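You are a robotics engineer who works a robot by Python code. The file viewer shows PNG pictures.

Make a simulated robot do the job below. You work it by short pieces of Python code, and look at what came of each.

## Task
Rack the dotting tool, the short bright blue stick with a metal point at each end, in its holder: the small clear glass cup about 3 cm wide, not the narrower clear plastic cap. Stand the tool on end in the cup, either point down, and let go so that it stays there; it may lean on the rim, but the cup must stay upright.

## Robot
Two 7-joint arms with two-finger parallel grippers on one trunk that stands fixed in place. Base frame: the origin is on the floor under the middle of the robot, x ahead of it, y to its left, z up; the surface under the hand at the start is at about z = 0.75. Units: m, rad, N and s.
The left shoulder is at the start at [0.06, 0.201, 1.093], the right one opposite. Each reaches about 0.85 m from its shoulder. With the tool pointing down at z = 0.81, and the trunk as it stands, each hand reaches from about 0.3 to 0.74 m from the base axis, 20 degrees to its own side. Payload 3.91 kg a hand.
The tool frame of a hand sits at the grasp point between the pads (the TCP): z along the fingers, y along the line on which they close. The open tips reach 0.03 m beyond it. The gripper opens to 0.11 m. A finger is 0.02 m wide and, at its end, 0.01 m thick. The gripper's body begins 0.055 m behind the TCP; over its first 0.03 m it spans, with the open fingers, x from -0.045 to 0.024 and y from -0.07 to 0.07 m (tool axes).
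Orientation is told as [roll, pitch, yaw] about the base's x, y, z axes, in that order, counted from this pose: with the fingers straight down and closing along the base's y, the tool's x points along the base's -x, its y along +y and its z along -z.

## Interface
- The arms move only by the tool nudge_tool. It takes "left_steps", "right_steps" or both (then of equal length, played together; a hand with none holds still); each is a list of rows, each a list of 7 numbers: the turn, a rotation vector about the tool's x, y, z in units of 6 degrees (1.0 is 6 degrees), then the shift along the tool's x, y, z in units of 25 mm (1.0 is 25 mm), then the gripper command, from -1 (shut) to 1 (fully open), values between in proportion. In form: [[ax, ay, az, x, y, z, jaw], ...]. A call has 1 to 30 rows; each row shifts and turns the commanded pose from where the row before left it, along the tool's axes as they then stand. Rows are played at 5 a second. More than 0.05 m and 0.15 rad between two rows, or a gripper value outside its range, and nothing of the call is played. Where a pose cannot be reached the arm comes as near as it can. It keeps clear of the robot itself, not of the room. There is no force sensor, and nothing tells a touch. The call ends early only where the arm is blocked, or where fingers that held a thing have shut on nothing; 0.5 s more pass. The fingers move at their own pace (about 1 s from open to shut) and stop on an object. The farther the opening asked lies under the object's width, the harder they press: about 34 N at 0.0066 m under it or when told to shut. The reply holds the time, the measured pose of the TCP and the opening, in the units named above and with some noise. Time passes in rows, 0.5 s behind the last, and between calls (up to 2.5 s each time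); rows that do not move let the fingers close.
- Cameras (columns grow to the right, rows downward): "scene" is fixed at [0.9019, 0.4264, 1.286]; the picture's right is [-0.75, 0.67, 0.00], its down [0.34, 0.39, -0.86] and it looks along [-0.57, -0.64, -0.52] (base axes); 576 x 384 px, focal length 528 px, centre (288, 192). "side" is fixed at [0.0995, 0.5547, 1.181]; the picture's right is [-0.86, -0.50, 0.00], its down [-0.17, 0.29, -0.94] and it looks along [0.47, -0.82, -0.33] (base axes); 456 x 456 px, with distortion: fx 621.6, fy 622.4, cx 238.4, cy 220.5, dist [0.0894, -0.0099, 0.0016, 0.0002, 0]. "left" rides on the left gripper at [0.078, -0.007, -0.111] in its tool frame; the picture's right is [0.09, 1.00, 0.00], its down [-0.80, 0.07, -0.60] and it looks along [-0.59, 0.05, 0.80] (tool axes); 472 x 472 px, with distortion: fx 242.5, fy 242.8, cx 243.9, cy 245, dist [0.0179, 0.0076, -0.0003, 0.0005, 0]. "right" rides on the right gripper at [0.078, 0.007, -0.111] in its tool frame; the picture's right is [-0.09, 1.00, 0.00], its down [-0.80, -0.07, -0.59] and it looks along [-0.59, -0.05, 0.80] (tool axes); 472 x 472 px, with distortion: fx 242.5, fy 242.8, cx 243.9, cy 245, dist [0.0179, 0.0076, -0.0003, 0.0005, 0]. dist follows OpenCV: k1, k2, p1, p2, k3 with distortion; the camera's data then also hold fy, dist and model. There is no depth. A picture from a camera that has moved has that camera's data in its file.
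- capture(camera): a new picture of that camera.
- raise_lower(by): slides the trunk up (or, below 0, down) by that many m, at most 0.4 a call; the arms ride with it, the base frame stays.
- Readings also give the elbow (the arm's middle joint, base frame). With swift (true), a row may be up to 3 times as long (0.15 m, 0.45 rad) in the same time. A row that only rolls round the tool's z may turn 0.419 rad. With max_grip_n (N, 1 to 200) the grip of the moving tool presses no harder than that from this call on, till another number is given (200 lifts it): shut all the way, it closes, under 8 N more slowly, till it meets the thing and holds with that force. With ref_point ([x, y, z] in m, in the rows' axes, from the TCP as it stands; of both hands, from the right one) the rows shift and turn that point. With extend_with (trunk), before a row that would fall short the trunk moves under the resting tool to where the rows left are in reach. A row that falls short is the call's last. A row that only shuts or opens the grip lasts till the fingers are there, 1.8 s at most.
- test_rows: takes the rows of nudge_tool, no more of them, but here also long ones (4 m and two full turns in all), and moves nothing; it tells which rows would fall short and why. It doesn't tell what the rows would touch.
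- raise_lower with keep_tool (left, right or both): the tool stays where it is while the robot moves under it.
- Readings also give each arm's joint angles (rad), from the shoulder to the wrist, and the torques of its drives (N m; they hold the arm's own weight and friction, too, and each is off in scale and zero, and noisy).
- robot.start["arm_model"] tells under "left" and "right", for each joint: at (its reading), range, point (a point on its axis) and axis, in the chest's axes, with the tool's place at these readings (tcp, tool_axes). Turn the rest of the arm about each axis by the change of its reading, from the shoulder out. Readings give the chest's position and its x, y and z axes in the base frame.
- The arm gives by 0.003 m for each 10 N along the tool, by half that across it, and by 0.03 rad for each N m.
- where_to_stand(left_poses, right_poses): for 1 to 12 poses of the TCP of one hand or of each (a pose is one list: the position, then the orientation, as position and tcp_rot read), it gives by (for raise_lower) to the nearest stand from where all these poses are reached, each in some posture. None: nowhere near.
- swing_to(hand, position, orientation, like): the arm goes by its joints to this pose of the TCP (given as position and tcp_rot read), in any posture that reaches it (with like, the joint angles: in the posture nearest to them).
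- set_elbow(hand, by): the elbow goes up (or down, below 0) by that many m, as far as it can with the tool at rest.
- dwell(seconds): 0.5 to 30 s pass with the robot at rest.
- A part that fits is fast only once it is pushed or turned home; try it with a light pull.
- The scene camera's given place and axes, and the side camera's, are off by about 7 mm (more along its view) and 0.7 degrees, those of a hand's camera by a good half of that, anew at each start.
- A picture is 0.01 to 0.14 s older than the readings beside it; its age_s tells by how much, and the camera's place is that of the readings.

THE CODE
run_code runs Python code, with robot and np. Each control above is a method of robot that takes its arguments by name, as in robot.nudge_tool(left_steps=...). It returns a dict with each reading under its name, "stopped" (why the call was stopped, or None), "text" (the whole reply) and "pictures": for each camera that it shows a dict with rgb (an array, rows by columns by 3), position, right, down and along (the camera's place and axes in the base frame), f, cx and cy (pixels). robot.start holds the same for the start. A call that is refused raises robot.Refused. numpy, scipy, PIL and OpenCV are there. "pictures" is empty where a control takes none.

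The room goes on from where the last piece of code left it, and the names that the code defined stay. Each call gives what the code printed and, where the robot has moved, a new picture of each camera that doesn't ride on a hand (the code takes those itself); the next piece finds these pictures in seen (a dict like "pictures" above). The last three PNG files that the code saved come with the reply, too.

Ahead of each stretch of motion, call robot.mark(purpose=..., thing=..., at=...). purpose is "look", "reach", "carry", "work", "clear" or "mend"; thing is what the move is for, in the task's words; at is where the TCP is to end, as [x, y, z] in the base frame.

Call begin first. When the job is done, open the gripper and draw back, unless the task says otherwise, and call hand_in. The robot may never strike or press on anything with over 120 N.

Request:
begin()

```text
The code runs in /workdir/runs/start0.
time: 0.0
left_position: [0.537, 0.1511, 0.996]
left_tcp_rot: [0.001, 0.003, 0.001]
left_gripper_width: 0.1101
left_joint angles: [-0.19, 0.709, -0.023, 1.442, -0.375, 1.084, 0.367]
left_joint torques: [-4.75, -9.67, 3.36, -4.39, -0.1, -0.02, -0.03]
left_elbow: [0.2773, 0.2511, 1.348]
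right_position: [0.5169, -0.1984, 1.0511]
right_tcp_rot: [-0.001, 0.002, 0.0]
right_gripper_width: 0.1098
right_joint angles: [-0.363, 0.574, -0.351, 1.466, -0.176, 1.157, 0.138]
right_joint torques: [-4.8, -11.22, 0.61, -6.37, 0.17, -0.01, -0.16]
right_elbow: [0.2316, -0.239, 1.3807]
trunk travel left (down, up): [-0.537, 0.053]
chest position: [0.0032, 0.001, 1.0919]
chest axes: [[1.0, 0.0, -0.0023], [0.0, 1.0, 0.0001], [0.0023, -0.0001, 1.0]]
at 0 s; pictures: scene, side
```

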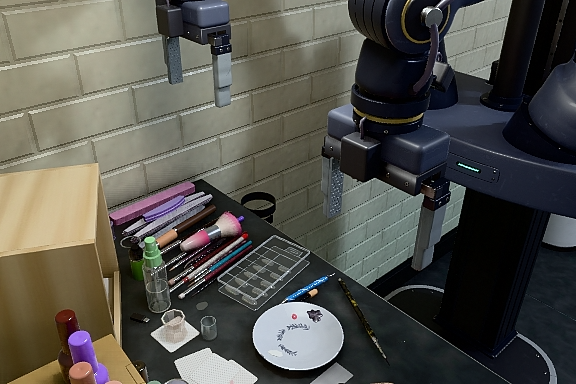

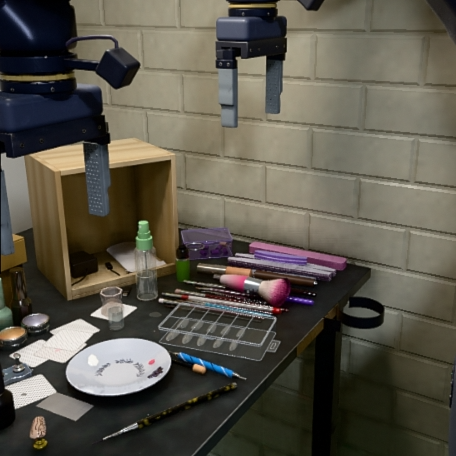

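```python
from PIL import Image
import cv2
print(robot.start.keys())
P={}
for c in ['scene','side','left','right']:
    r=robot.capture(camera=c)
    P[c]=r['pictures'][c]
    print(c,{k:v for k,v in P[c].items() if k!='rgb'})
def save(p,name,box=None,s=1):
    a=p['rgb'] if isinstance(p,dict) else p
    im=Image.fromarray(a.astype(np.uint8))
    if box: im=im.crop(box)
    im=im.resize((int(im.width*s),int(im.height*s)),Image.BICUBIC)
    im.save(name)
save(P['left'],'l.png',s=2)
save(P['right'],'r.png',s=2)
save(P['scene'],'s.png',box=(120,230,400,384),s=4)
print(robot.start['arm_model'])
```

```text
dict_keys(['stopped', 'text', 'time', 'left_position', 'left_tcp_rot', 'left_gripper_width', 'left_joint angles', 'left_joint torques', 'left_elbow', 'right_position', 'right_tcp_rot', 'right_gripper_width', 'right_joint angles', 'right_joint torques', 'right_elbow', 'trunk travel left (down, up)', 'chest position', 'chest axes', 'pictures', 'arm_model'])
scene {'position': array([0.9019, 0.4264, 1.286 ]), 'right': array([-0.7463,  0.6656,  0.    ]), 'down': array([ 0.3446,  0.3864, -0.8555]), 'along': array([-0.5694, -0.6385, -0.5177]), 'f': 527.5, 'cx': 288.0, 'cy': 192.0, 'age_s': 0.021}
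side {'position': array([0.0995, 0.5547, 1.181 ]), 'right': array([-0.8649, -0.502 ,  0.    ]), 'down': array([-0.1658,  0.2856, -0.9439]), 'along': array([ 0.4738, -0.8164, -0.3303]), 'f': 621.6, 'cx': 238.4, 'cy': 220.5, 'fy': 622.4, 'dist': array([ 0.0894, -0.0099,  0.0016,  0.0002,  0.    ]), 'model': 'radial', 'age_s': 0.024}
left {'position': array([0.4579, 0.1437, 1.1062]), 'right': array([-8.660e-02,  9.962e-01, -7.000e-04]), 'down': array([0.8014, 0.0701, 0.5941]), 'along': array([ 0.5918,  0.051 , -0.8044]), 'f': 242.5, 'cx': 243.9, 'cy': 245.0, 'fy': 242.8, 'dist': array([ 0.0179,  0.0076, -0.0003,  0.0005,  0.    ]), 'model': 'radial', 'age_s': 0.033}
right {'position': array([ 0.4395, -0.1912,  1.1616]), 'right': array([ 8.830e-02,  9.961e-01, -1.000e-04]), 'down': array([ 0.8016, -0.071 ,  0.5936]), 'along': array([ 0.5913, -0.0525, -0.8047]), 'f': 242.5, 'cx': 243.9, 'cy': 245.0, 'fy': 242.8, 'dist': array([ 0.0179,  0.0076, -0.0003,  0.0005,  0.    ]), 'model': 'radial', 'age_s': 0.028}
{'left': {'at': [-0.19076, 0.70948, -0.02217, 1.44112, -0.37612, 1.08315, 0.36634], 'range': [[-2.25147, 2.25147], [-1.46608, 2.05949], [-2.56563, 2.56563], [0.03491, 2.6529], [-2.86234, 2.86234], [-2.00713, 2.00713], [-3.00197, 3.00197]], 'point': [[0.0578, 0.1463, -0.1508], [0.0574, 0.2015, 0.0004], [0.1221, 0.2161, 0.0771], [0.273, 0.2502, 0.2561], [0.3556, 0.2186, 0.2096], [0.5309, 0.1514, 0.1108], [0.5311, 0.1514, 0.0408]], 'axis': [[-0.0022, 0.343, 0.9394], [0.1904, 0.9223, -0.3363], [-0.6378, -0.1442, -0.7566], [0.1738, 0.93, -0.3238], [-0.8265, 0.3165, 0.4656], [0.3583, 0.9336, 0.0013], [-0.0036, 0.0, 1.0]], 'slides': [False, False, False, False, False, False, False], 'tcp': [0.5316, 0.1514, -0.0942], 'tool_axes': [[-1.0, 0.0001, -0.0036], [0.0001, 1.0, 0.0], [0.0036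, 0.0, -1.0]]}, 'right': {'at': [-0.3632, 0.57352, -0.34994, 1.46625, -0.17715, 1.15715, 0.13718], 'range': [[-2.25147, 2.25147], [-1.46608, 2.05949], [-2.56563, 2.56563], [0.03491, 2.6529], [-2.86234, 2.86234], [-2.00713, 2.00713], [-3.00197, 3.00197]], 'point': [[0.0578, -0.1462, -0.1508], [0.0574, -0.2013, 0.0004], [0.1087, -0.2122, 0.0872], [0.2282, -0.2375, 0.2898], [0.3189, -0.225, 0.25], [0.5117, -0.1984, 0.1655], [0.5119, -0.1984, 0.0955]], 'axis': [[0.0022, 0.3429, -0.9394], [-0.3561, 0.8781, 0.3196], [0.5052, -0.1069, 0.8564], [-0.065, 0.9848, 0.1612], [0.9086, 0.1252, -0.3986], [-0.1367, 0.9906, -0.0003], [0.0036, 0.0002, -1.0]], 'slides': [False, False, False, False, False, False, False], 'tcp': [0.5124, -0.1984, -0.0395], 'tool_axes': [[-1.0, 0.0, -0.0036], [0.0, 1.0, 0.0002], [0.0036, 0.0002, -1.0]]}}
at 0 s; pictures: l.png, r.png, s.png
```

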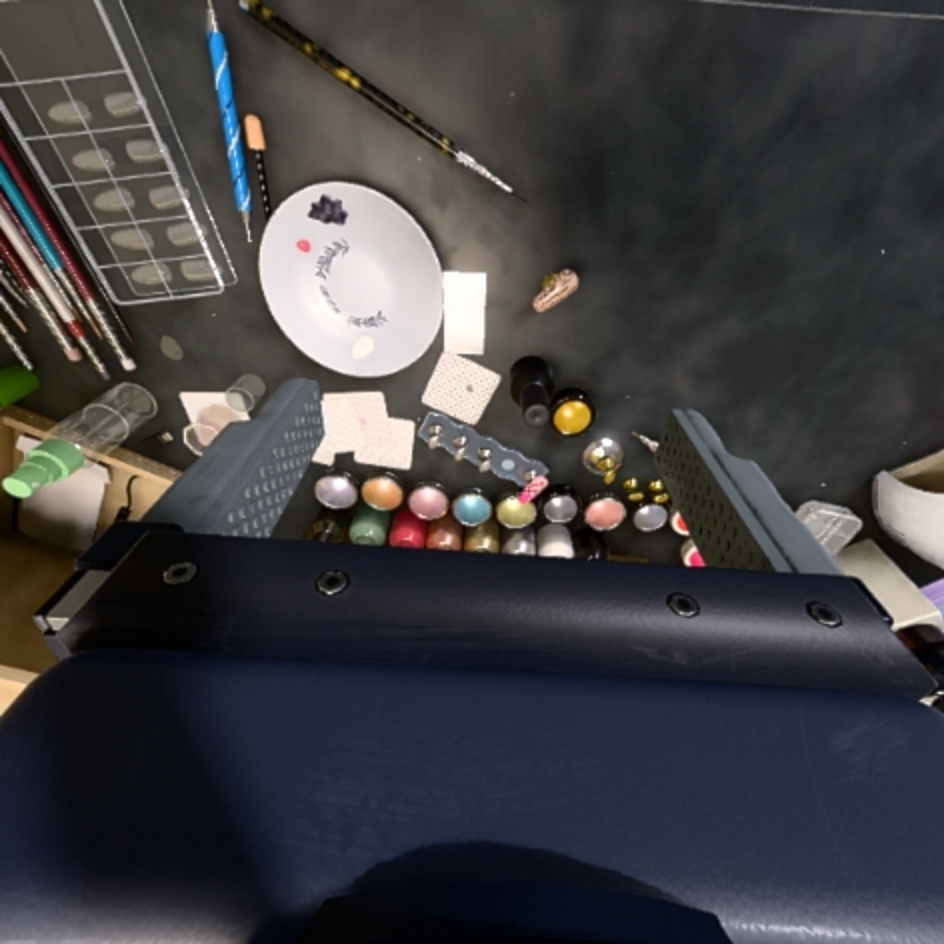

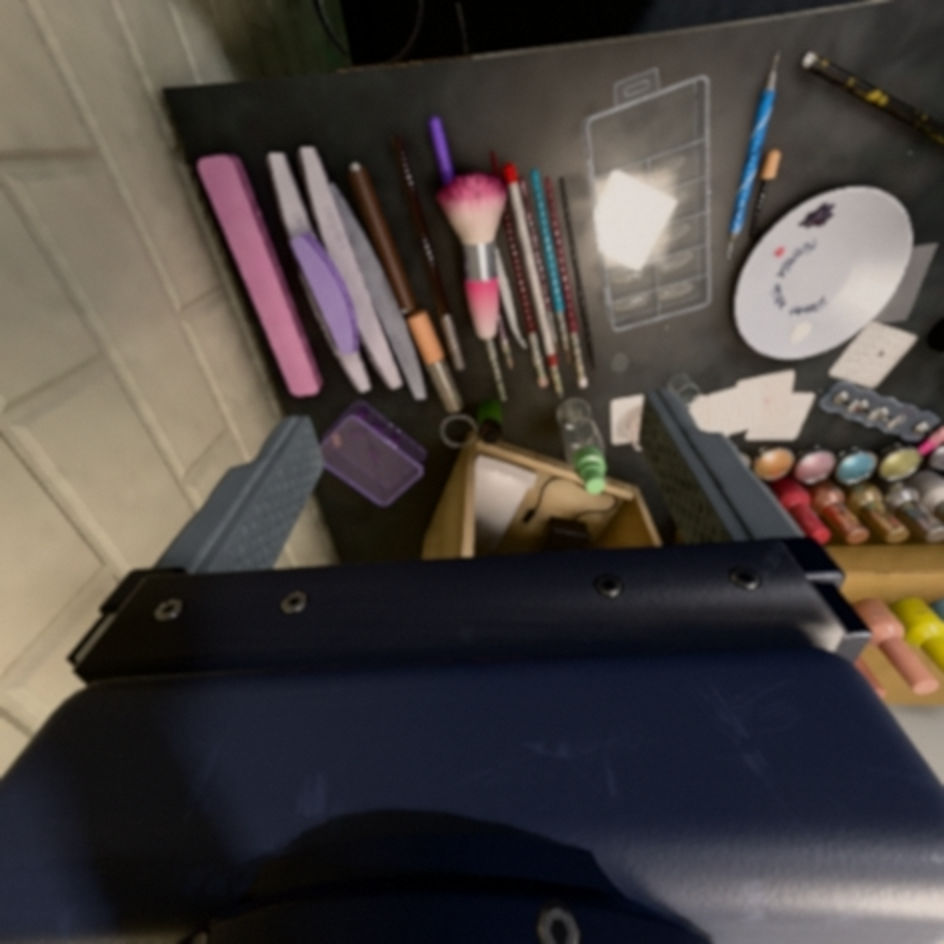

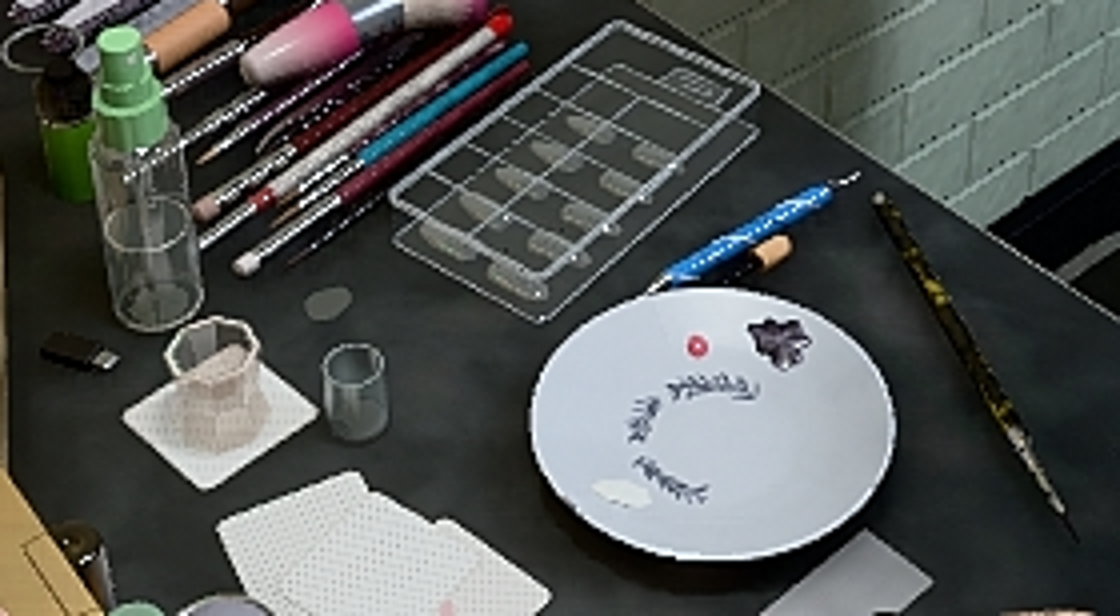

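```python
def K(p): return np.array([[p['f'],0,p['cx']],[0,p.get('fy',p['f']),p['cy']],[0,0,1.]])
def D(p): return np.array(p.get('dist',np.zeros(5)),float)
def Rm(p): return np.array([p['right'],p['down'],p['along']],float)
def ray(p,uv):
    n=cv2.undistortPoints(np.array([[uv]],float),K(p),D(p))[0,0]
    d=Rm(p).T@np.array([n[0],n[1],1]); return np.array(p['position'],float),d/np.linalg.norm(d)
def onz(p,uv,z):
    o,d=ray(p,uv); return o+d*(z-o[2])/d[2]
def proj(p,X):
    X=np.atleast_2d(X); c=(X-p['position'])@Rm(p).T
    return cv2.projectPoints(c.astype(float),np.zeros(3),np.zeros(3),K(p),D(p))[0][:,0]
def tri(obs):
    A=np.zeros((3,3));b=np.zeros(3)
    for p,uv in obs:
        o,d=ray(p,uv);M=np.eye(3)-np.outer(d,d);A+=M;b+=M@o
    X=np.linalg.solve(A,b)
    return X,[np.round(proj(p,X)[0]-uv,1) for p,uv in obs]
np.set_printoptions(precision=4,suppress=True)
save(P['side'],'a.png',box=(70,260,260,410),s=6)
save(P['left'],'b.png',box=(50,0,210,250),s=5)
save(P['right'],'c.png',box=(280,10,440,240),s=5)
```

```text
at 0 s; pictures: a.png, b.png, c.png
```

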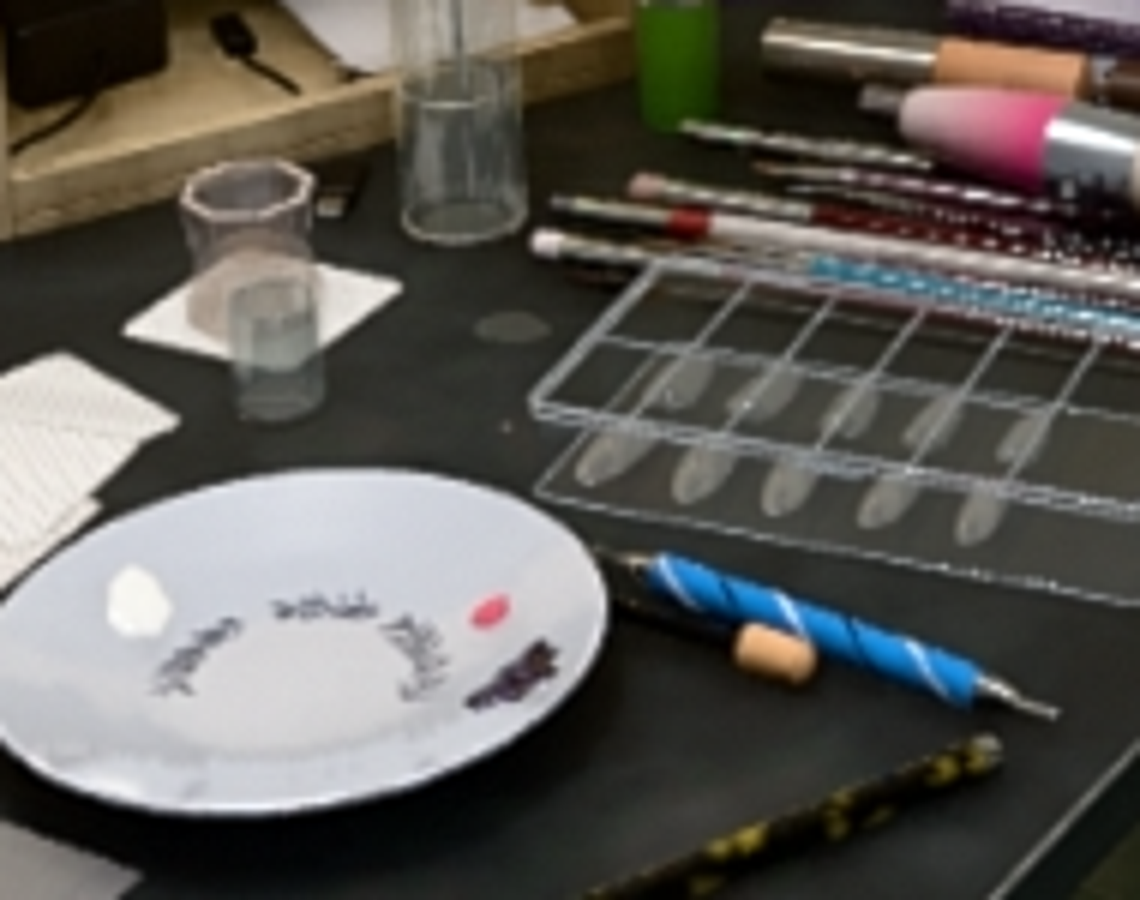

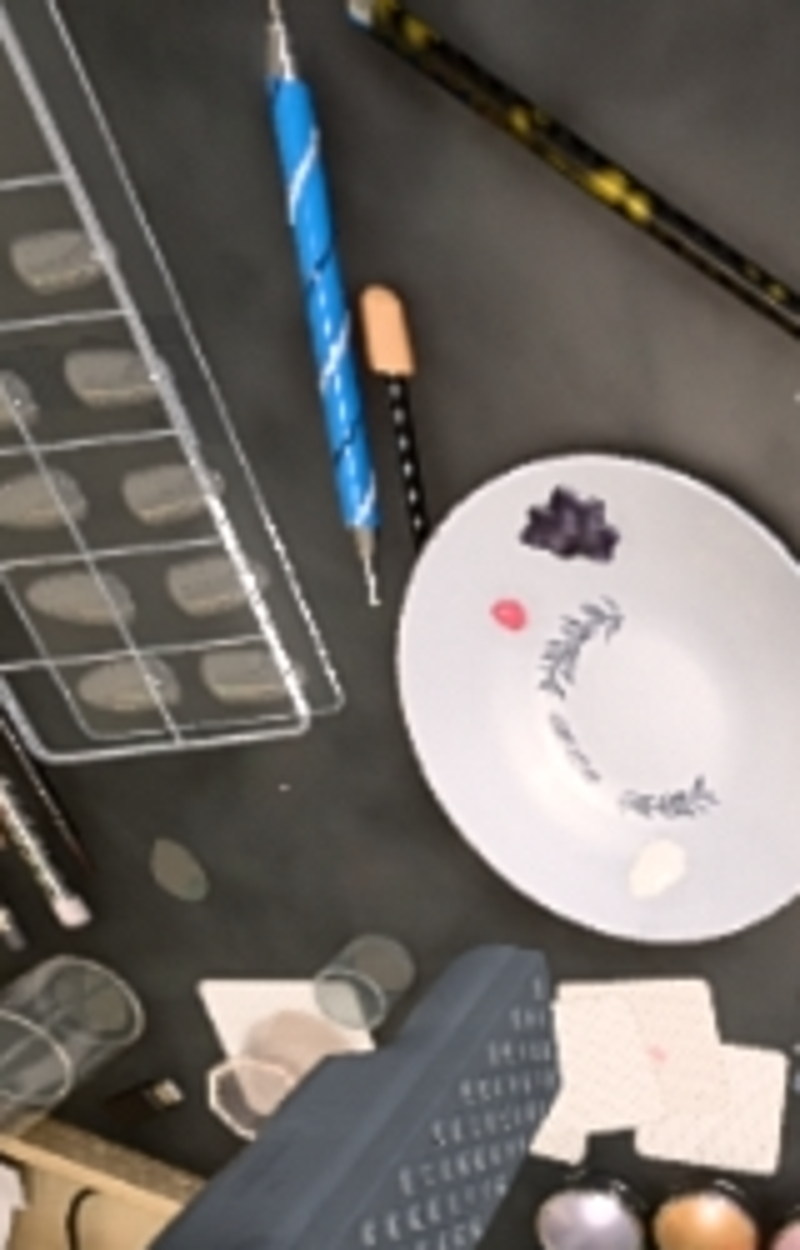

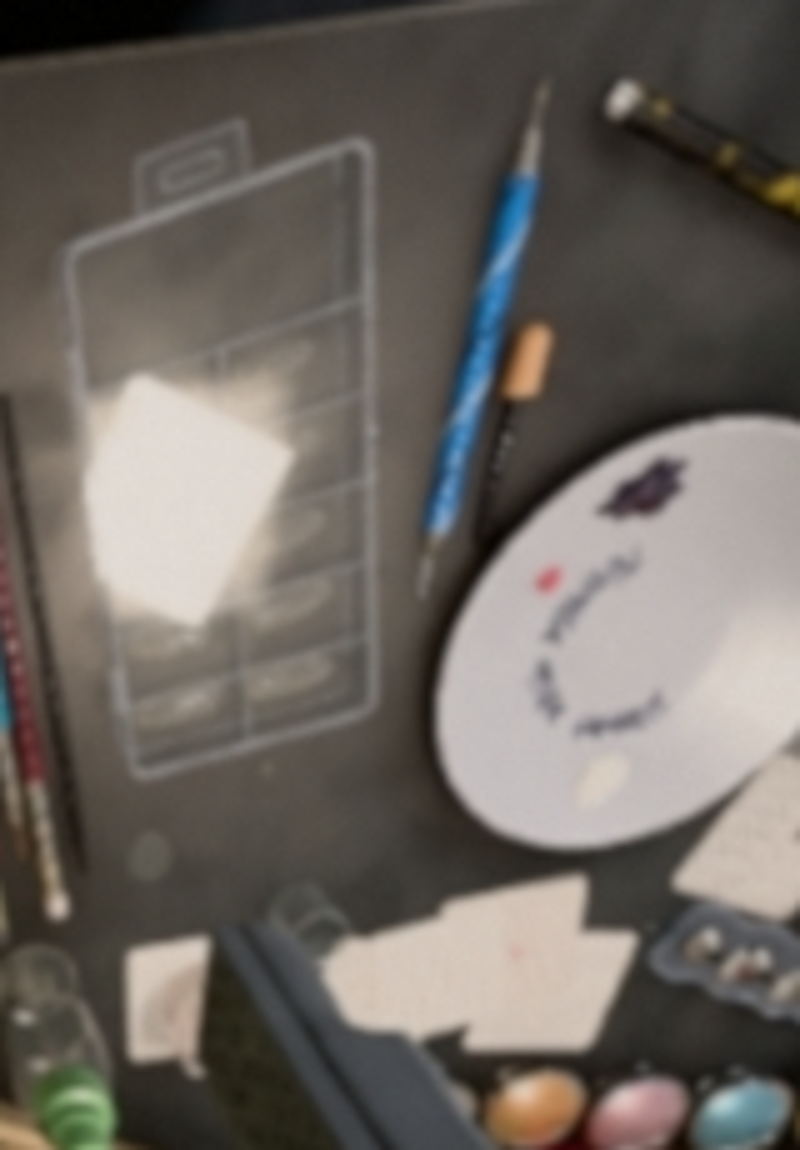

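```python
from scipy.optimize import least_squares
from scipy.spatial.transform import Rotation as Rot
crop={'scene':(120,230,4),'side':(70,260,6),'left':(50,0,5),'right':(280,10,5)}
raw={
'bn':dict(scene=(829,190),side=(976,686),left=(287,80),right=(523,176)),
'bf':dict(scene=(668,279),side=(652,569),left=(362,528),right=(437,533)),
'tn':dict(scene=(858,176),side=(1058,714),right=(546,80)),
'tf':dict(left=(375,603),right=(422,597)),
'red':dict(scene=(697,346),side=(490,612),left=(509,614),right=(548,580)),
'peach':dict(scene=(773,251),side=(775,654),left=(386,331),right=(528,361)),
'brush':dict(scene=(879,199),side=(988,748),left=(360,10),right=(623,98)),
'cup':dict(scene=(213,350),side=(248,188)),
'cap':dict(scene=(354,362),side=(274,297),left=(349,997)),
'nail':dict(scene=(328,303),side=(512,327),left=(179,870),right=(150,855)),
'boxb':dict(scene=(541,321),side=(536,492),left=(340,709)),
'wb':dict(scene=(245,265),side=(545,243),left=(72,911),right=(57,905)),
'blob':dict(scene=(622,492),side=(138,602),left=(658,868),right=(603,781)),
'speck':dict(side=(506,427),left=(284,787),right=(267,768)),
'pad1':dict(side=(402,287),left=(199,982),right=(127,948)),
'pad2':dict(scene=(122,416),right=(131,1060)),
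'pad3':dict(scene=(208,489),side=(123,331)),
}
obs={n:{c:np.array([crop[c][0]+u/crop[c][2],crop[c][1]+v/crop[c][2]]) for c,(u,v) in o.items()} for n,o in raw.items()}
X0={}
for n,o in obs.items():
    X,e=tri([(P[c],uv) for c,uv in o.items()]);X0[n]=X;print(n,X,e)
def adj(p,d):
    q=dict(p);R=Rot.from_rotvec(d[3:]).as_matrix()
    q['position']=p['position']+d[:3]
    for k in('right','down','along'):q[k]=R@p[k]
    return q
cams=list(P);names=list(obs)
def res(x):
    r=[];Q={c:adj(P[c],x[6*i:6*i+6]) for i,c in enumerate(cams)}
    for i,c in enumerate(cams):
        s=1 if i<2 else .55
        r+=list(x[6*i:6*i+3]/(.005*s))+list(x[6*i+3:6*i+6]/(.008*s))
    for j,n in enumerate(names):
        X=x[24+3*j:27+3*j]
        for c,uv in obs[n].items(): r+=list((proj(Q[c],X)[0]-uv)/.5)
    return np.array(r)
s=least_squares(res,np.r_[np.zeros(24),np.concatenate([X0[n] for n in names])],x_scale=.01)
print(s.cost,s.x[:24].reshape(4,6))
Q={c:adj(P[c],s.x[6*i:6*i+6]) for i,c in enumerate(cams)}
XX={n:s.x[24+3*j:27+3*j] for j,n in enumerate(names)}
for n in names: print(n,XX[n],[np.round(proj(Q[c],XX[n])[0]-uv,1) for c,uv in obs[n].items()])
```

```text
bn [ 0.4357 -0.0067  0.75  ] [array([-0.9, -1.5]), array([-1.6,  3.4]), array([-2.2,  3.1]), array([ 2.4, -3.6])]
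bf [ 0.5168 -0.0098  0.7508] [array([-1. , -1.1]), array([-0.8,  3.1]), array([-2.2,  2.2]), array([ 2.1, -2.2])]
tn [ 0.4192 -0.008   0.749 ] [array([-1.3, -2.5]), array([-2.9,  2.9]), array([ 0.4, -2.2])]
tf [ 0.5355 -0.0101  0.7439] [array([0.2, 2.4]), array([ 0.3, -2.1])]
red [0.5331 0.0249 0.7536] [array([-0.6, -1.4]), array([-0.9,  3.5]), array([-2.5,  2.4]), array([ 2.1, -1.8])]
peach [0.4763 0.0048 0.7508] [array([-0.5, -1.6]), array([-1.3,  3.4]), array([-2.2,  2.9]), array([ 1.9, -2.5])]
brush [0.4237 0.0113 0.7507] [array([ 0.4, -1.8]), array([-2.7,  3.1]), array([-2.2,  3.3]), array([ 1. , -3.3])]
cup [ 0.6727 -0.0617  0.7818] [array([-0.7, -2.7]), array([-1.3,  2.2])]
cap [ 0.6367 -0.0291  0.7752] [array([ 0.9, -1.9]), array([-1.2,  3.1]), array([-1.7,  1.6])]
nail [ 0.6137 -0.0869  0.7462] [array([-0.5, -1.5]), array([-0.9,  3.4]), array([-2.8,  1.2]), array([ 1.1, -0.5])]
boxb [ 0.561  -0.0256  0.7484] [array([ 0.6, -2. ]), array([-1.6,  3. ]), array([-1.6,  1. ])]
wb [ 0.6279 -0.1199  0.7507] [array([-0.6, -1.4]), array([-0.7,  3.4]), array([-2.9,  1.1]), array([ 1.1, -0.4])]
blob [0.5972 0.0592 0.7553] [array([-0.7, -1. ]), array([-0.7,  3.4]), array([-2.5,  2. ]), array([ 2.2, -1.3])]
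speck [ 0.5858 -0.0497  0.7467] [array([-0.3,  2.4]), array([-3.1,  1.5]), array([ 1.4, -0.9])]
pad1 [ 0.6504 -0.0924  0.7464] [array([-0.1,  2.6]), array([-3.2,  0.9]), array([1.3, 0.1])]
pad2 [ 0.6987 -0.0884  0.744 ] [array([-1.5, -0.3]), array([ 0.6, -0.8])]
pad3 [ 0.6932 -0.0378  0.7497] [array([-0.6, -2.3]), array([-1.2,  1.8])]
18.48933675140316 [[ 0.0032  0.003   0.0024  0.0023  0.0052  0.0018]
 [ 0.0032 -0.0023 -0.0051  0.0055  0.0027 -0.0002]
 [ 0.0015 -0.001  -0.001   0.0002 -0.0004 -0.0044]
 [-0.0034  0.0008  0.0018  0.0005 -0.      0.007 ]]
bn [ 0.434  -0.0054  0.7475] [array([-0.6,  0.2]), array([0.3, 0. ]), array([-0.1,  0.2]), array([ 0.4, -0.2])]
bf [ 0.5154 -0.0083  0.7481] [array([-0.5,  0.5]), array([ 0.5, -0.3]), array([0.1, 0.1]), array([ 0.4, -0.3])]
tn [ 0.4162 -0.0053  0.7466] [array([ 0.1, -0.7]), array([-0.4,  0.4]), array([-0.2, -0.1])]
tf [ 0.5329 -0.0092  0.7476] [array([-0. ,  0.3]), array([-0. , -0.4])]
red [0.5315 0.0267 0.7513] [array([0., 0.]), array([0.3, 0.1]), array([-0.1,  0.2]), array([0.2, 0.1])]
peach [0.4745 0.0064 0.7484] [array([ 0., -0.]), array([0.4, 0. ]), array([0.1, 0.3]), array([ 0.1, -0. ])]
brush [0.4218 0.0132 0.7487] [array([ 0.9, -0.1]), array([-0.7, -0.3]), array([ 0.1, -0.3]), array([-0.8,  0.1])]
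cup [ 0.672  -0.0619  0.7755] [array([-0.1, -0.2]), array([-0.1,  0.2])]
cap [ 0.6369 -0.0301  0.7702] [array([0.1, 0.1]), array([-0.,  0.]), array([-0.1,  0. ])]
nail [ 0.6128 -0.0855  0.7429] [array([0.2, 0. ]), array([-0.2,  0.1]), array([-0.2, -0.1]), array([-0.1,  0.2])]
boxb [ 0.5607 -0.026   0.7439] [array([-0.2,  0. ]), array([-0.3, -0.1]), array([ 0. , -0.4])]
wb [ 0.6272 -0.1187  0.7473] [array([0.1, 0.1]), array([-0., -0.]), array([-0.1, -0. ]), array([-0. ,  0.1])]
blob [0.5956 0.061  0.753 ] [array([0.1, 0.1]), array([ 0., -0.]), array([-0.1, -0. ]), array([0. , 0.1])]
speck [ 0.585  -0.0477  0.7424] [array([ 0.2, -0. ]), array([ 0.1, -0. ]), array([0. , 0.1])]
pad1 [ 0.6501 -0.0906  0.7419] [array([ 0.1, -0. ]), array([ 0.1, -0.3]), array([0. , 0.5])]
pad2 [ 0.6977 -0.0858  0.7432] [array([-0.1, -0. ]), array([ 0.1, -0.2])]
pad3 [ 0.6924 -0.0377  0.7433] [array([-0., -0.]), array([-0.,  0.])]
at 0 s; pictures: none, as the robot has not moved
```

```python
def avg(c,n=6):
    ps=[robot.capture(camera=c)['pictures'][c] for _ in range(n)]
    q=dict(ps[0]);q['rgb']=np.mean([p['rgb'].astype(float) for p in ps],0)
    for k in('position','right','down','along'):q[k]=np.mean([p[k] for p in ps],0)
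    return q
A0={c:avg(c) for c in ['scene','side','left','right']}
def cr(p,box,s,g=1):
    a=(np.clip(p['rgb']/255,0,1)**g*255).astype(np.uint8)
    im=Image.fromarray(a).crop(box);return im.resize((int(im.width*s),int(im.height*s)),Image.LANCZOS)
def row(ims,name):
    W=sum(i.width for i in ims);H=max(i.height for i in ims);o=Image.new('RGB',(W,H));x=0
    for i in ims:o.paste(i,(x,0));x+=i.width
    o.save(name)
row([cr(A0['scene'],(150,302,200,355),13),cr(A0['side'],(88,278,138,331),13)],'a.png')
save(A0['scene'],'b.png',s=2.5);save(A0['side'],'c.png',s=2.5)
for c in ['left','right']:print(A0[c]['position'],A0[c]['along'])
```

```text
[0.4579 0.1437 1.1062] [ 0.5918  0.051  -0.8044]
[ 0.4395 -0.1912  1.1616] [ 0.5913 -0.0525 -0.8047]
at 0 s; pictures: a.png, b.png, c.png
```

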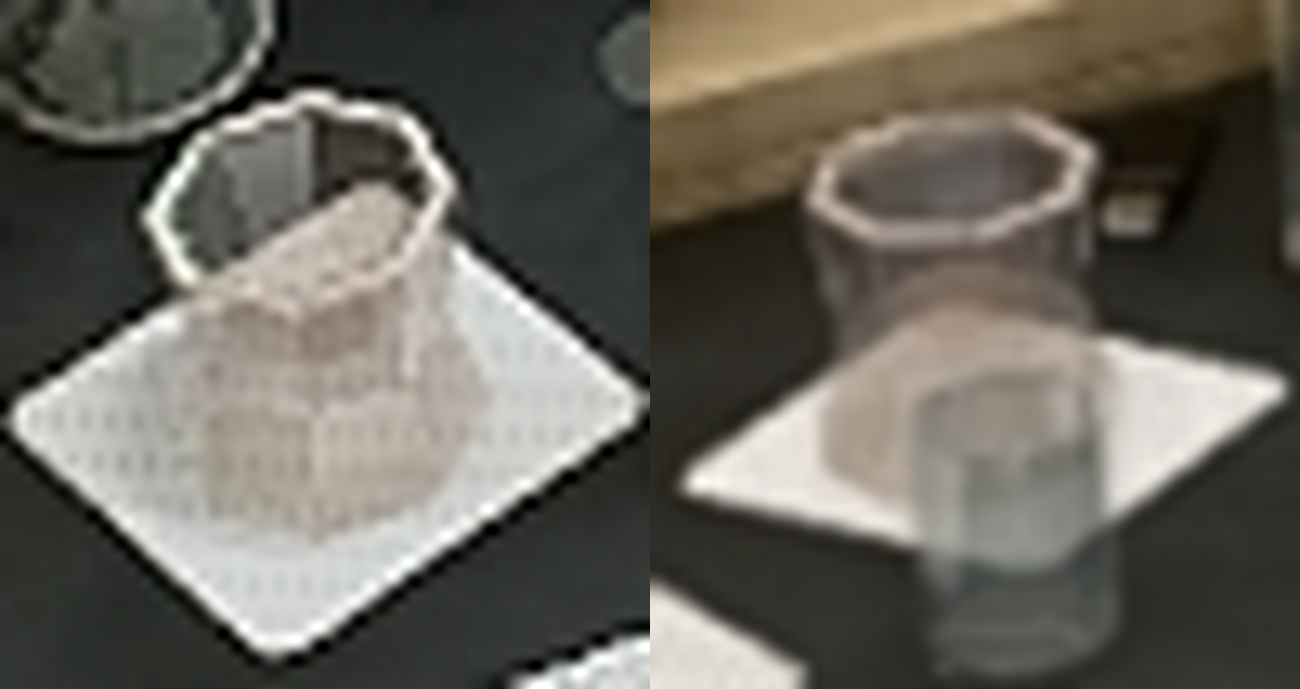

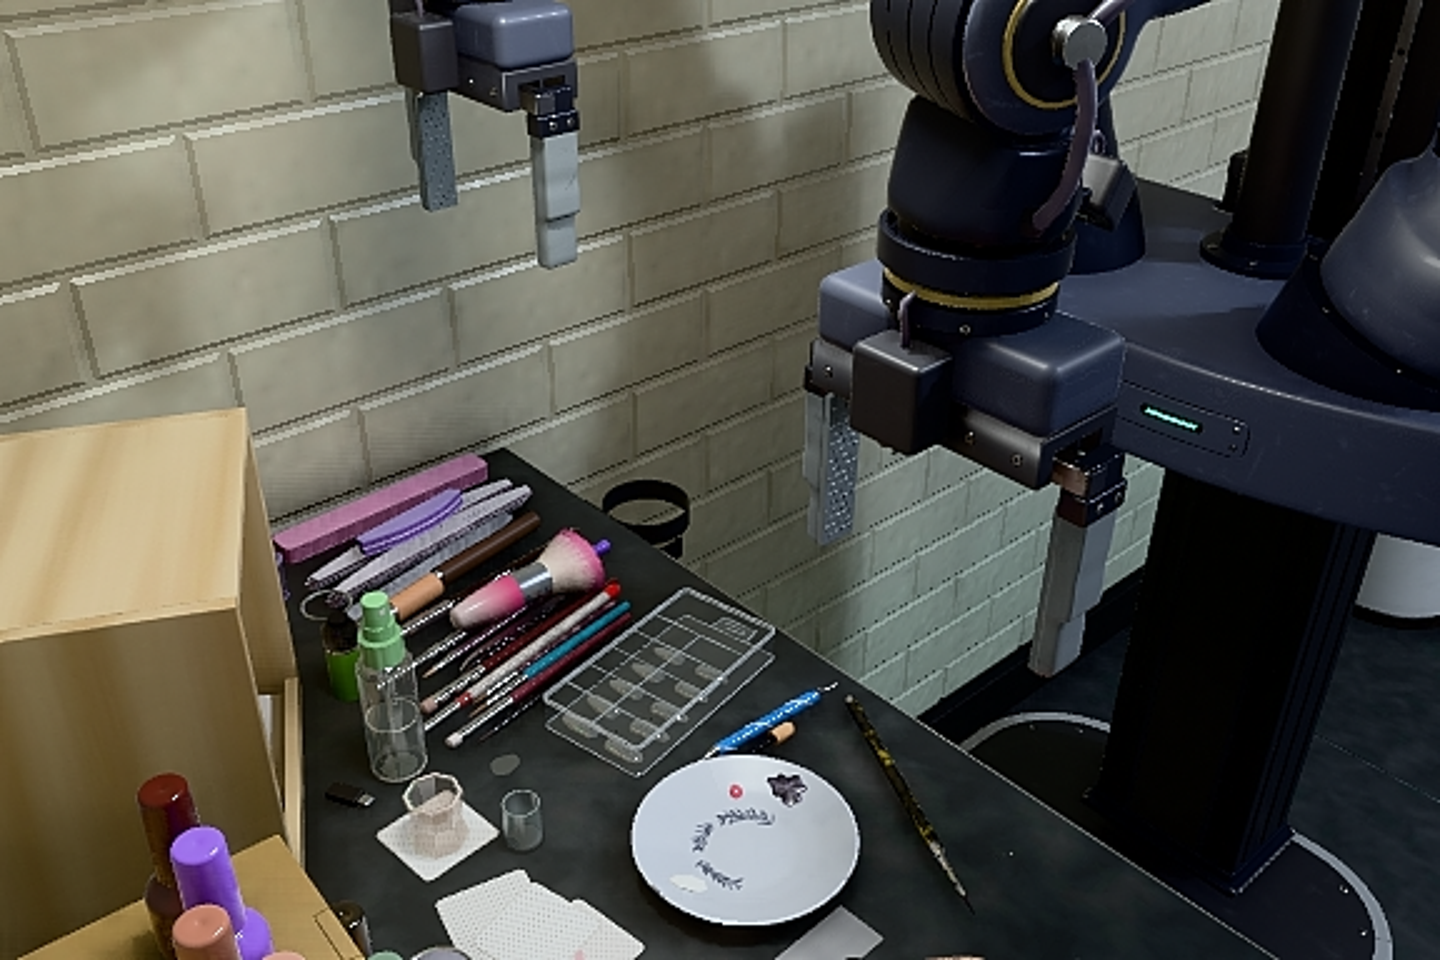

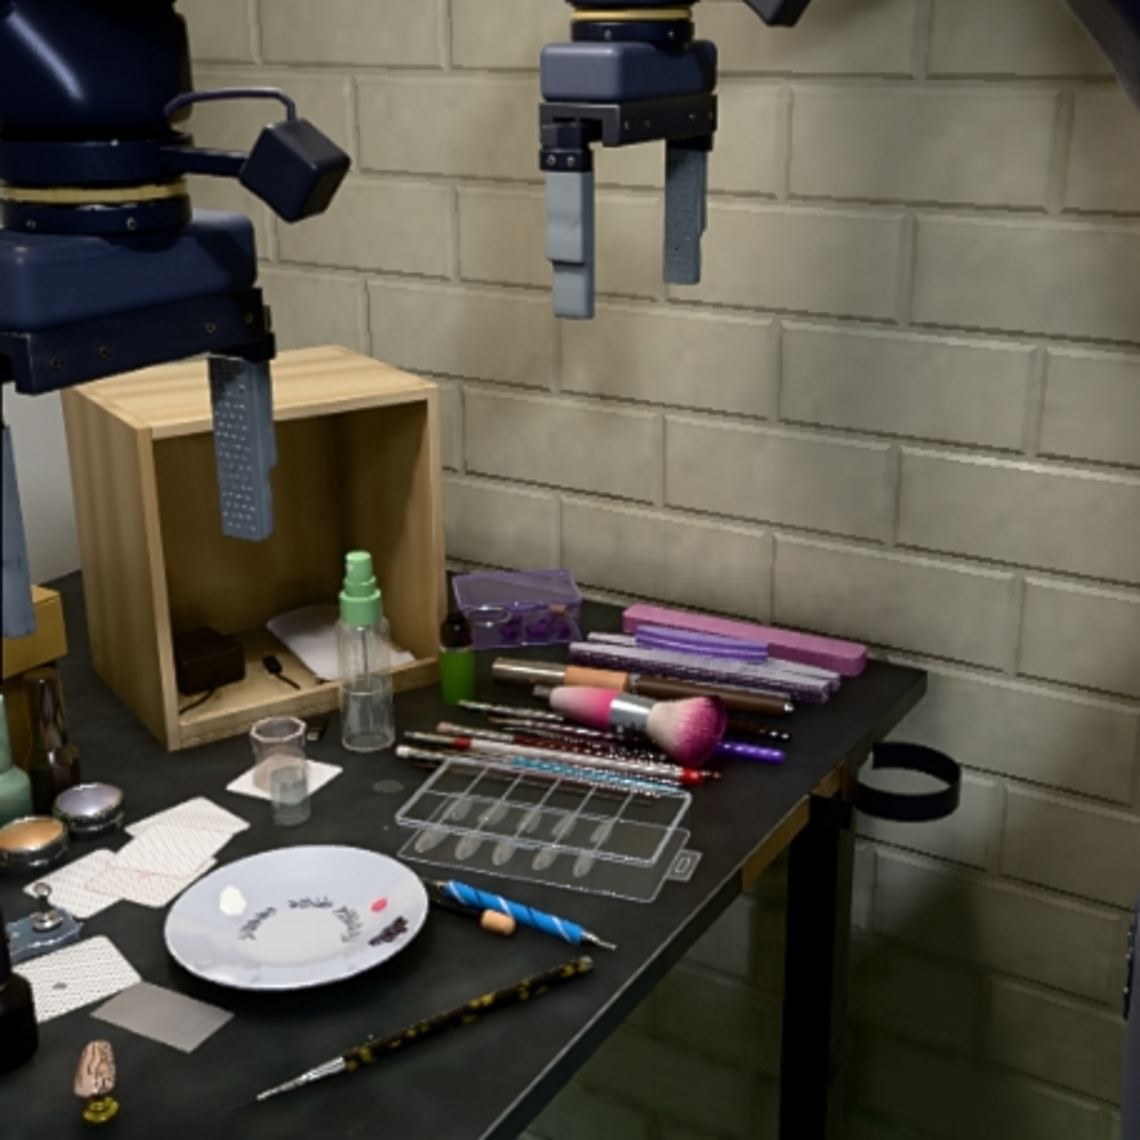

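```python
for c in cams: Q[c]['rgb']=A0[c]['rgb']
t=lambda a,b:tri([(Q['scene'],np.array(a)/2.5),(Q['side'],np.array(b)/2.5)])
print('spray top',t((374,598),(358,555)))
print('box top near',t((238,608),(143,430)))
print('box top far',t((244,408),(438,386)))
print('box bottom',onz(Q['side'],np.array((170,752))/2.5,.7425))
print('clear box top',t((774,627),(655,862)))
print('L finger -y tip',t((835,541),(245,538)))
print('R finger +y tip',t((558,264),(574,317)),'R -y',t((439,207),(682,283)))
print('L finger +y tip',t((1052,668),(12,634)))
# cup rim vertices
for uv in [(310,97),(408,118),(450,190),(398,265),(298,305),(188,290),(152,220),(205,140)]:
    print(onz(Q['scene'],(150+uv[0]/13,302+uv[1]/13),.7755))
for uv in [(207,505),(318,540),(435,497),(485,405)]:
    print('base',onz(Q['scene'],(150+uv[0]/13,302+uv[1]/13),.7435))
def top(p,z,xr,yr,res):
    xs=np.arange(xr[1],xr[0],-res);ys=np.arange(yr[1],yr[0],-res)
    G=np.stack(list(np.meshgrid(xs,ys,indexing='ij'))+[np.full((len(xs),len(ys)),z)],-1)
    uv=(proj(p,G.reshape(-1,3)).reshape(len(xs),len(ys),2)-.5).astype(np.float32)
    im=cv2.remap(np.asarray(p['rgb']).astype(np.uint8),uv[...,0],uv[...,1],cv2.INTER_CUBIC)
    st=.05 if res>.0003 else .01
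    for x in np.arange(np.ceil(xr[0]/st)*st,xr[1],st):
        r=int(round((xr[1]-x)/res));im[r:r+1,::4]=(255,255,0);cv2.putText(im,'%.2f'%x,(2,r-2),0,.45,(255,255,0))
    for y in np.arange(np.ceil(yr[0]/st)*st,yr[1],st):
        r=int(round((yr[1]-y)/res));im[::4,r:r+1]=(255,255,0);cv2.putText(im,'%.2f'%y,(r+2,12),0,.45,(255,255,0))
    return Image.fromarray(im)
row([top(Q['left'],.745,(.36,.85),(-.2,.2),.0005),top(Q['scene'],.745,(.36,.85),(-.2,.2),.0005)],'a.png')
row([top(Q['left'],.7475,(.40,.56),(-.06,.06),.0002),top(Q['right'],.7475,(.40,.56),(-.06,.06),.0002)],'b.png')
```

```text
spray top (array([ 0.6592, -0.1261,  0.8643]), [array([-0.1, -0.2]), array([-0. ,  0.2])])
box top near (array([ 0.7523, -0.0574,  0.9428]), [array([-0.2, -1.1]), array([-0.4,  0.8])])
box top far (array([ 0.6713, -0.2286,  0.9436]), [array([-0. , -0.1]), array([0. , 0.1])])
box bottom [ 0.7545 -0.0563  0.7425]
clear box top (array([ 0.4222, -0.0571,  0.7646]), [array([-0. , -0.1]), array([0. , 0.1])])
L finger -y tip (array([0.5377, 0.0956, 0.9613]), [array([-0.4, -1.6]), array([-0.8,  1.5])])
R finger +y tip (array([ 0.5175, -0.1388,  1.0167]), [array([-0.1, -0.9]), array([-0.3,  1. ])]) R -y (array([ 0.5175, -0.2626,  1.0159]), [array([-0.1, -0.7]), array([-0.2,  0.7])])
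L finger +y tip (array([0.5382, 0.2138, 0.9611]), [array([-0.7, -1.7]), array([-1.2,  1.7])])
[ 0.6635 -0.0744  0.7755]
[ 0.6574 -0.0649  0.7755]
[ 0.6598 -0.0529  0.7755]
[ 0.6695 -0.0473  0.7755]
[ 0.6802 -0.0492  0.7755]
[ 0.6875 -0.0584  0.7755]
[ 0.6852 -0.0695  0.7755]
[ 0.6751 -0.0761  0.7755]
base [ 0.6882 -0.0604  0.7435]
base [ 0.6821 -0.0486  0.7435]
base [ 0.6697 -0.0456  0.7435]
base [ 0.6588 -0.0532  0.7435]
at 0 s; pictures: a.png, b.png
```

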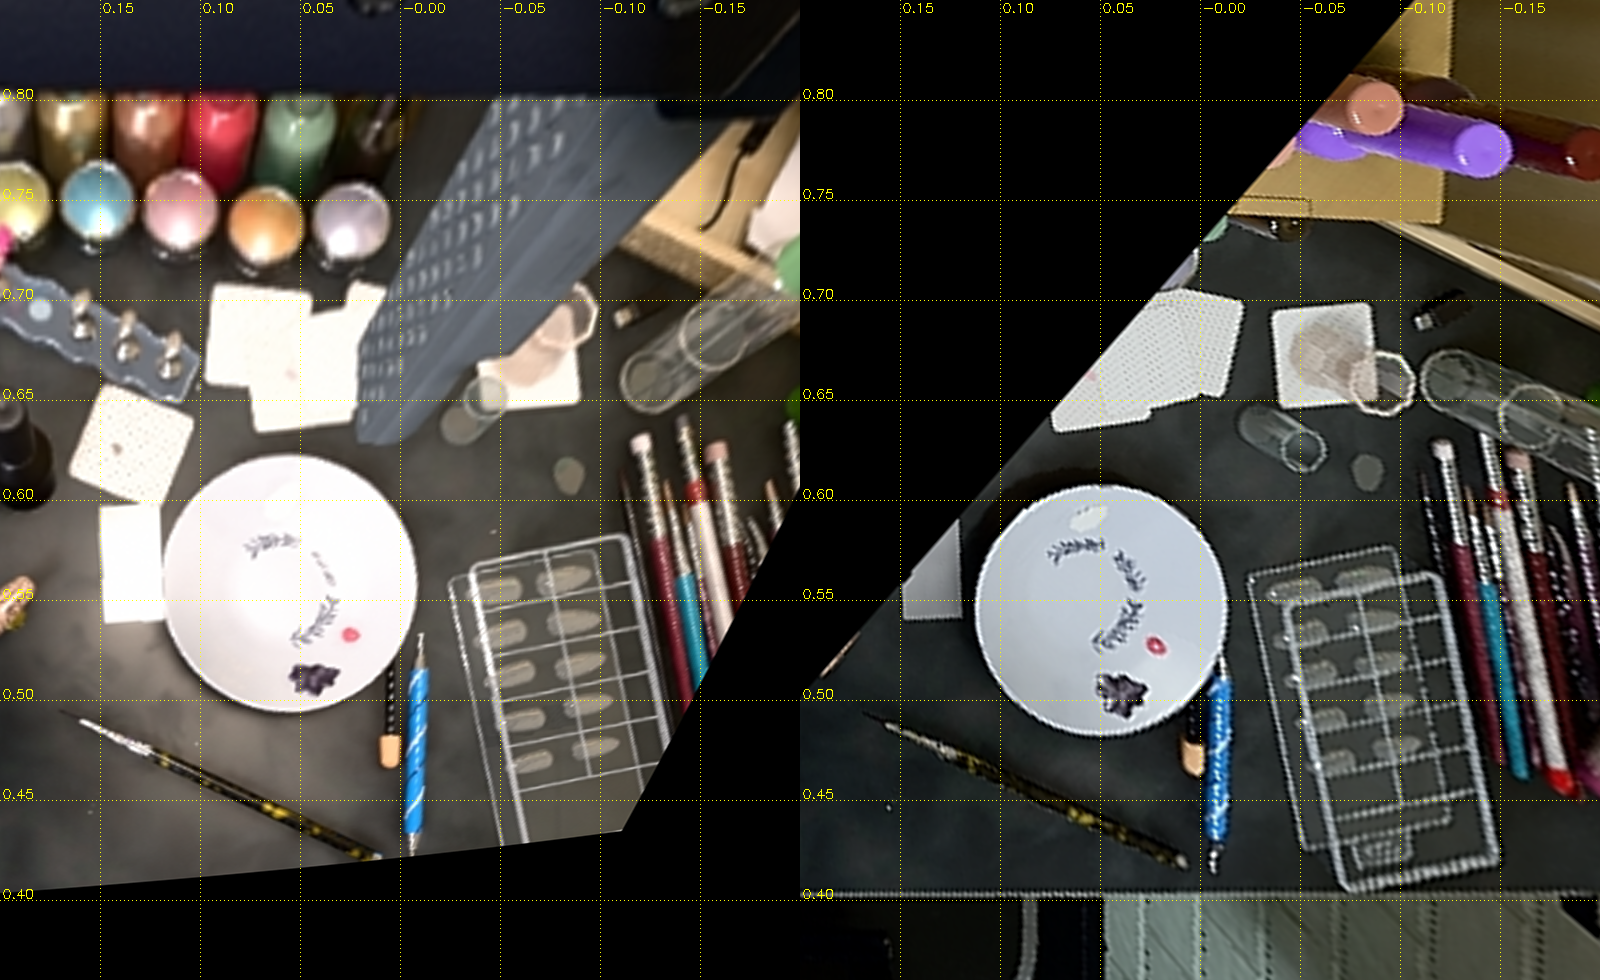

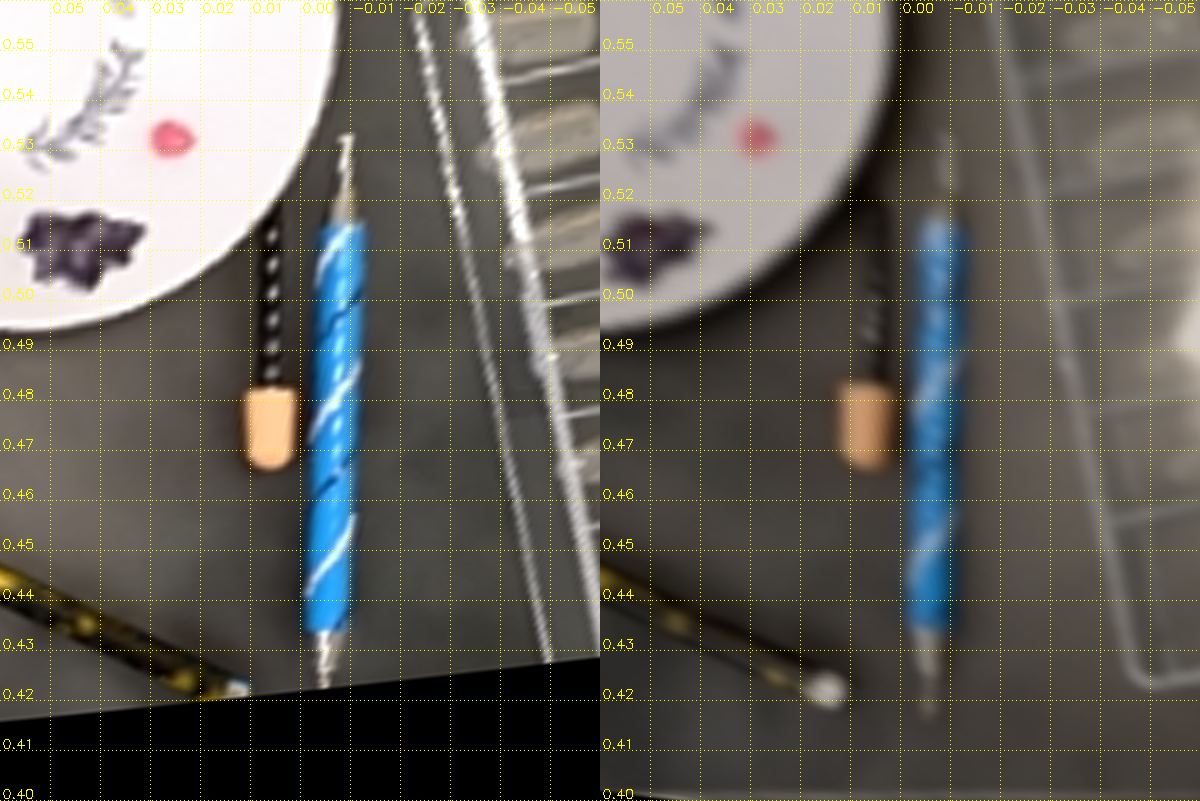

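```python
R0=np.diag([-1.,1,-1])
def Rof(rpy): return Rot.from_euler('xyz',rpy).as_matrix()@R0
def rpyof(R): return Rot.from_matrix(R@R0.T).as_euler('xyz')
Rz=lambda a:Rot.from_euler('z',a,degrees=True).as_matrix()
Ry=lambda a:Rot.from_euler('y',a,degrees=True).as_matrix()
M=robot.start['arm_model']['left']
def fk(q,chest=np.array([.0032,.001,1.0919]),full=False):
    R=np.eye(3);t=np.zeros(3);pts=[]
    for i in range(7):
        a=np.array(M['axis'][i]);p=np.array(M['point'][i])
        pts.append(R@p+t+chest)
        Ri=Rot.from_rotvec(a/np.linalg.norm(a)*(q[i]-M['at'][i])).as_matrix()
        t=t+R@(p-Ri@p);R=R@Ri
    out=(R@np.array(M['tcp'])+t+chest,R@np.array(M['tool_axes']).T)
    return out+(pts,) if full else out
def ik(p,R,q0):
    lo,hi=np.array(M['range']).T
    def f(q):
        a,B=fk(q);return np.r_[(a-p)*100,Rot.from_matrix(B@R.T).as_rotvec()*30,(q-q0)*.05]
    s=least_squares(f,q0,bounds=(lo,hi));return s.x,np.linalg.norm(s.fun[:6])
def mkrows(start,poses):
    p,R=start;rows=[]
    for p2,R2,j in poses:
        rows.append([float(v) for v in np.r_[Rot.from_matrix(R.T@R2).as_rotvec()/np.radians(6),R.T@(p2-p)/.025,j]]);p,R=p2,R2
    return rows
def slerp(Ra,Rb,s): return Ra@Rot.from_rotvec(Rot.from_matrix(Ra.T@Rb).as_rotvec()*s).as_matrix()
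jaw=lambda w:float(np.clip(w/.055-1,-1,1))
rs=[robot.capture(camera='left') for _ in range(4)]
print([ (r['left_position'],r['left_tcp_rot']) for r in rs] if 'left_position' in rs[0] else rs[0].keys())
cur=(np.array(robot.start['left_position']),Rof(robot.start['left_tcp_rot']))
for th,psi in [(15,-45),(15,-30),(20,-45),(10,-55)]:
    Rg=Rz(-2)@Ry(-th)@R0
    pg=np.array([.447,-.006,.753])-Rg[:,2]*.028
    q=np.array(M['at'])
    for s_ in np.linspace(0,1,8): q,e=ik(cur[0]+(pg-cur[0])*s_,slerp(cur[1],Rg,s_),q)
    print(th,psi,'grasp',q,e)
    Rv=Rz(180+psi)@Ry(90-5)@Ry(-th)@R0
    pv=np.array([.675,-.065,.88])-Rv[:,2]*.028
    for s_ in np.linspace(0,1,12): q,e=ik(pg+[0,0,.06]+(pv-pg-[0,0,.06])*s_,slerp(Rg,Rv,s_),q)
    print(' over',q,e,fk(q,full=True)[2][3],np.degrees(Rot.from_matrix(Rg.T@Rv).as_rotvec()))
    Rl=Rz(180+psi)@Ry(90-35)@Ry(-th)@R0
    pl=np.array([.672,-.062,.825])+Rz(psi)@[.038,0,0]-Rl[:,2]*.028
    for s_ in np.linspace(0,1,8): q,e=ik(pv+(pl-pv)*s_,slerp(Rv,Rl,s_),q)
    print(' lean',q,e,fk(q,full=True)[2][3])
    print(robot.test_rows(left_steps=mkrows(cur,[(pg,Rg,-.5),(pg+[0,0,.06],Rg,-1),(pv,Rv,-1),(pv-[0,0,.035],Rv,-1),(pl,Rl,-1)]))['text'])
```

```text
dict_keys(['stopped', 'text', 'taken', 'pictures'])
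15 -45 grasp [-0.7699  1.239  -0.3923  1.808  -0.4834  0.1187  1.0376] 5.724584309575974e-05
 over [ 0.4647  1.5614  0.9964  1.4288  0.2497 -0.2353  1.2834] 4.683308355666263e-05 [0.3629 0.3458 1.0441] [  66.3286   38.2275 -127.416 ]
 lean [-0.3902  1.3724 -0.2697  0.9994  0.7551  0.3489  2.0127] 0.00010992855084593246 [0.3668 0.1069 1.1988]
every row is in reach
15 -30 grasp [-0.7699  1.239  -0.3923  1.808  -0.4834  0.1187  1.0376] 5.724584309575974e-05
 over [ 0.366   1.5443  0.9185  1.5169  0.065  -0.6298  1.6523] 3.077094941641364e-05 [0.3762 0.3191 1.06  ] [  72.6035   26.4854 -139.4701]
 lean [ 0.0102  1.4619  0.6792  1.0525  1.4851 -0.5517  0.6972] 0.00013354596079763028 [0.3965 0.2183 1.1264]
every row is in reach
20 -45 grasp [-0.8971  1.296  -0.506   1.8626 -0.4262 -0.0189  1.0864] 6.634264065191601e-05
 over [ 0.3519  1.4201  0.8283  1.4205  0.2916 -0.2118  1.467 ] 3.659753340220772e-05 [0.3743 0.3281 1.1012] [  54.9711   38.2275 -132.7121]
 lean [-0.4346  1.4028 -0.3525  0.9147  0.6088  0.469   2.2322] 8.113103073752944e-05 [0.3626 0.0901 1.1942]
every row is in reach
10 -55 grasp [-0.6495  1.2061 -0.2782  1.7468 -0.4975  0.2593  0.9639] 4.274787148783576e-05
 over [0.4901 1.5819 0.9811 1.3124 0.5009 0.0809 0.95  ] 5.78767363748922e-05 [0.3589 0.3506 1.0349] [  72.0947   45.1967 -113.1661]
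 lean [-0.2137  1.3654 -0.006   0.9948  0.6499  0.3622  1.7535] 8.353212557933943e-05 [0.3838 0.1602 1.1819]
every row is in reach
at 0 s; pictures: scene, side
```

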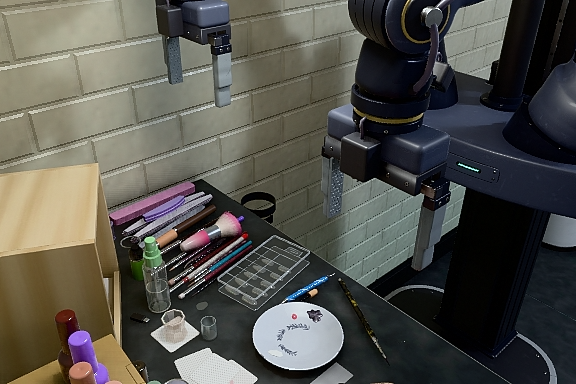

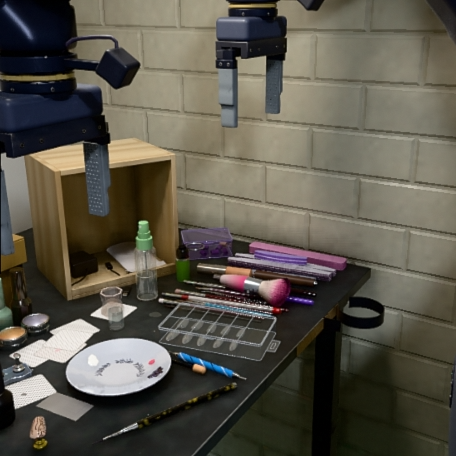

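```python
from PIL import ImageDraw
def fingers(p,R,w):
    L=[]
    for sg in(-1,1):
        c=lambda x,y,z:p+R@np.array([x,sg*(w/2+y),z])
        q=[(-.01,0),(.01,0),(.01,.01),(-.01,.01)]
        for i in range(4):
            L.append((c(*q[i],.03),c(*q[(i+1)%4],.03)));L.append((c(*q[i],.03),c(*q[i],0)))
    return L
def ov(p,box,s,L=(),pts=(),g=1):
    im=cr(p,box,s,g);d=ImageDraw.Draw(im)
    for a,b in L:
        u=(proj(p,np.array([a,b]))-box[:2])*s;d.line([tuple(u[0]),tuple(u[1])],fill=(255,0,0))
    for a in pts:
        u=(proj(p,a)[0]-box[:2])*s;d.ellipse([u[0]-2,u[1]-2,u[0]+2,u[1]+2],fill=(0,255,0))
    return im
curR=(np.array(robot.start['right_position']),Rof(robot.start['right_tcp_rot']))
L=fingers(*cur,.11)+fingers(*curR,.11)
row([ov(Q['scene'],(315,185,355,230),9,L),ov(Q['scene'],(403,235,443,280),9,L),ov(Q['scene'],(156,50,196,95),9,L),ov(Q['scene'],(203,72,243,117),9,L)],'a.png')
row([ov(Q['side'],(80,182,120,227),9,L),ov(Q['side'],(0,220,40,265),9,L),ov(Q['side'],(210,95,250,140),9,L),ov(Q['side'],(253,80,293,125),9,L)],'b.png')
row([ov(Q['left'],(100,175,180,255),9,L[:16],g=.7),ov(Q['left'],(315,185,395,265),9,L[:16],g=.7)],'c.png')
```

```text
at 0 s; pictures: a.png, b.png, c.png
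```

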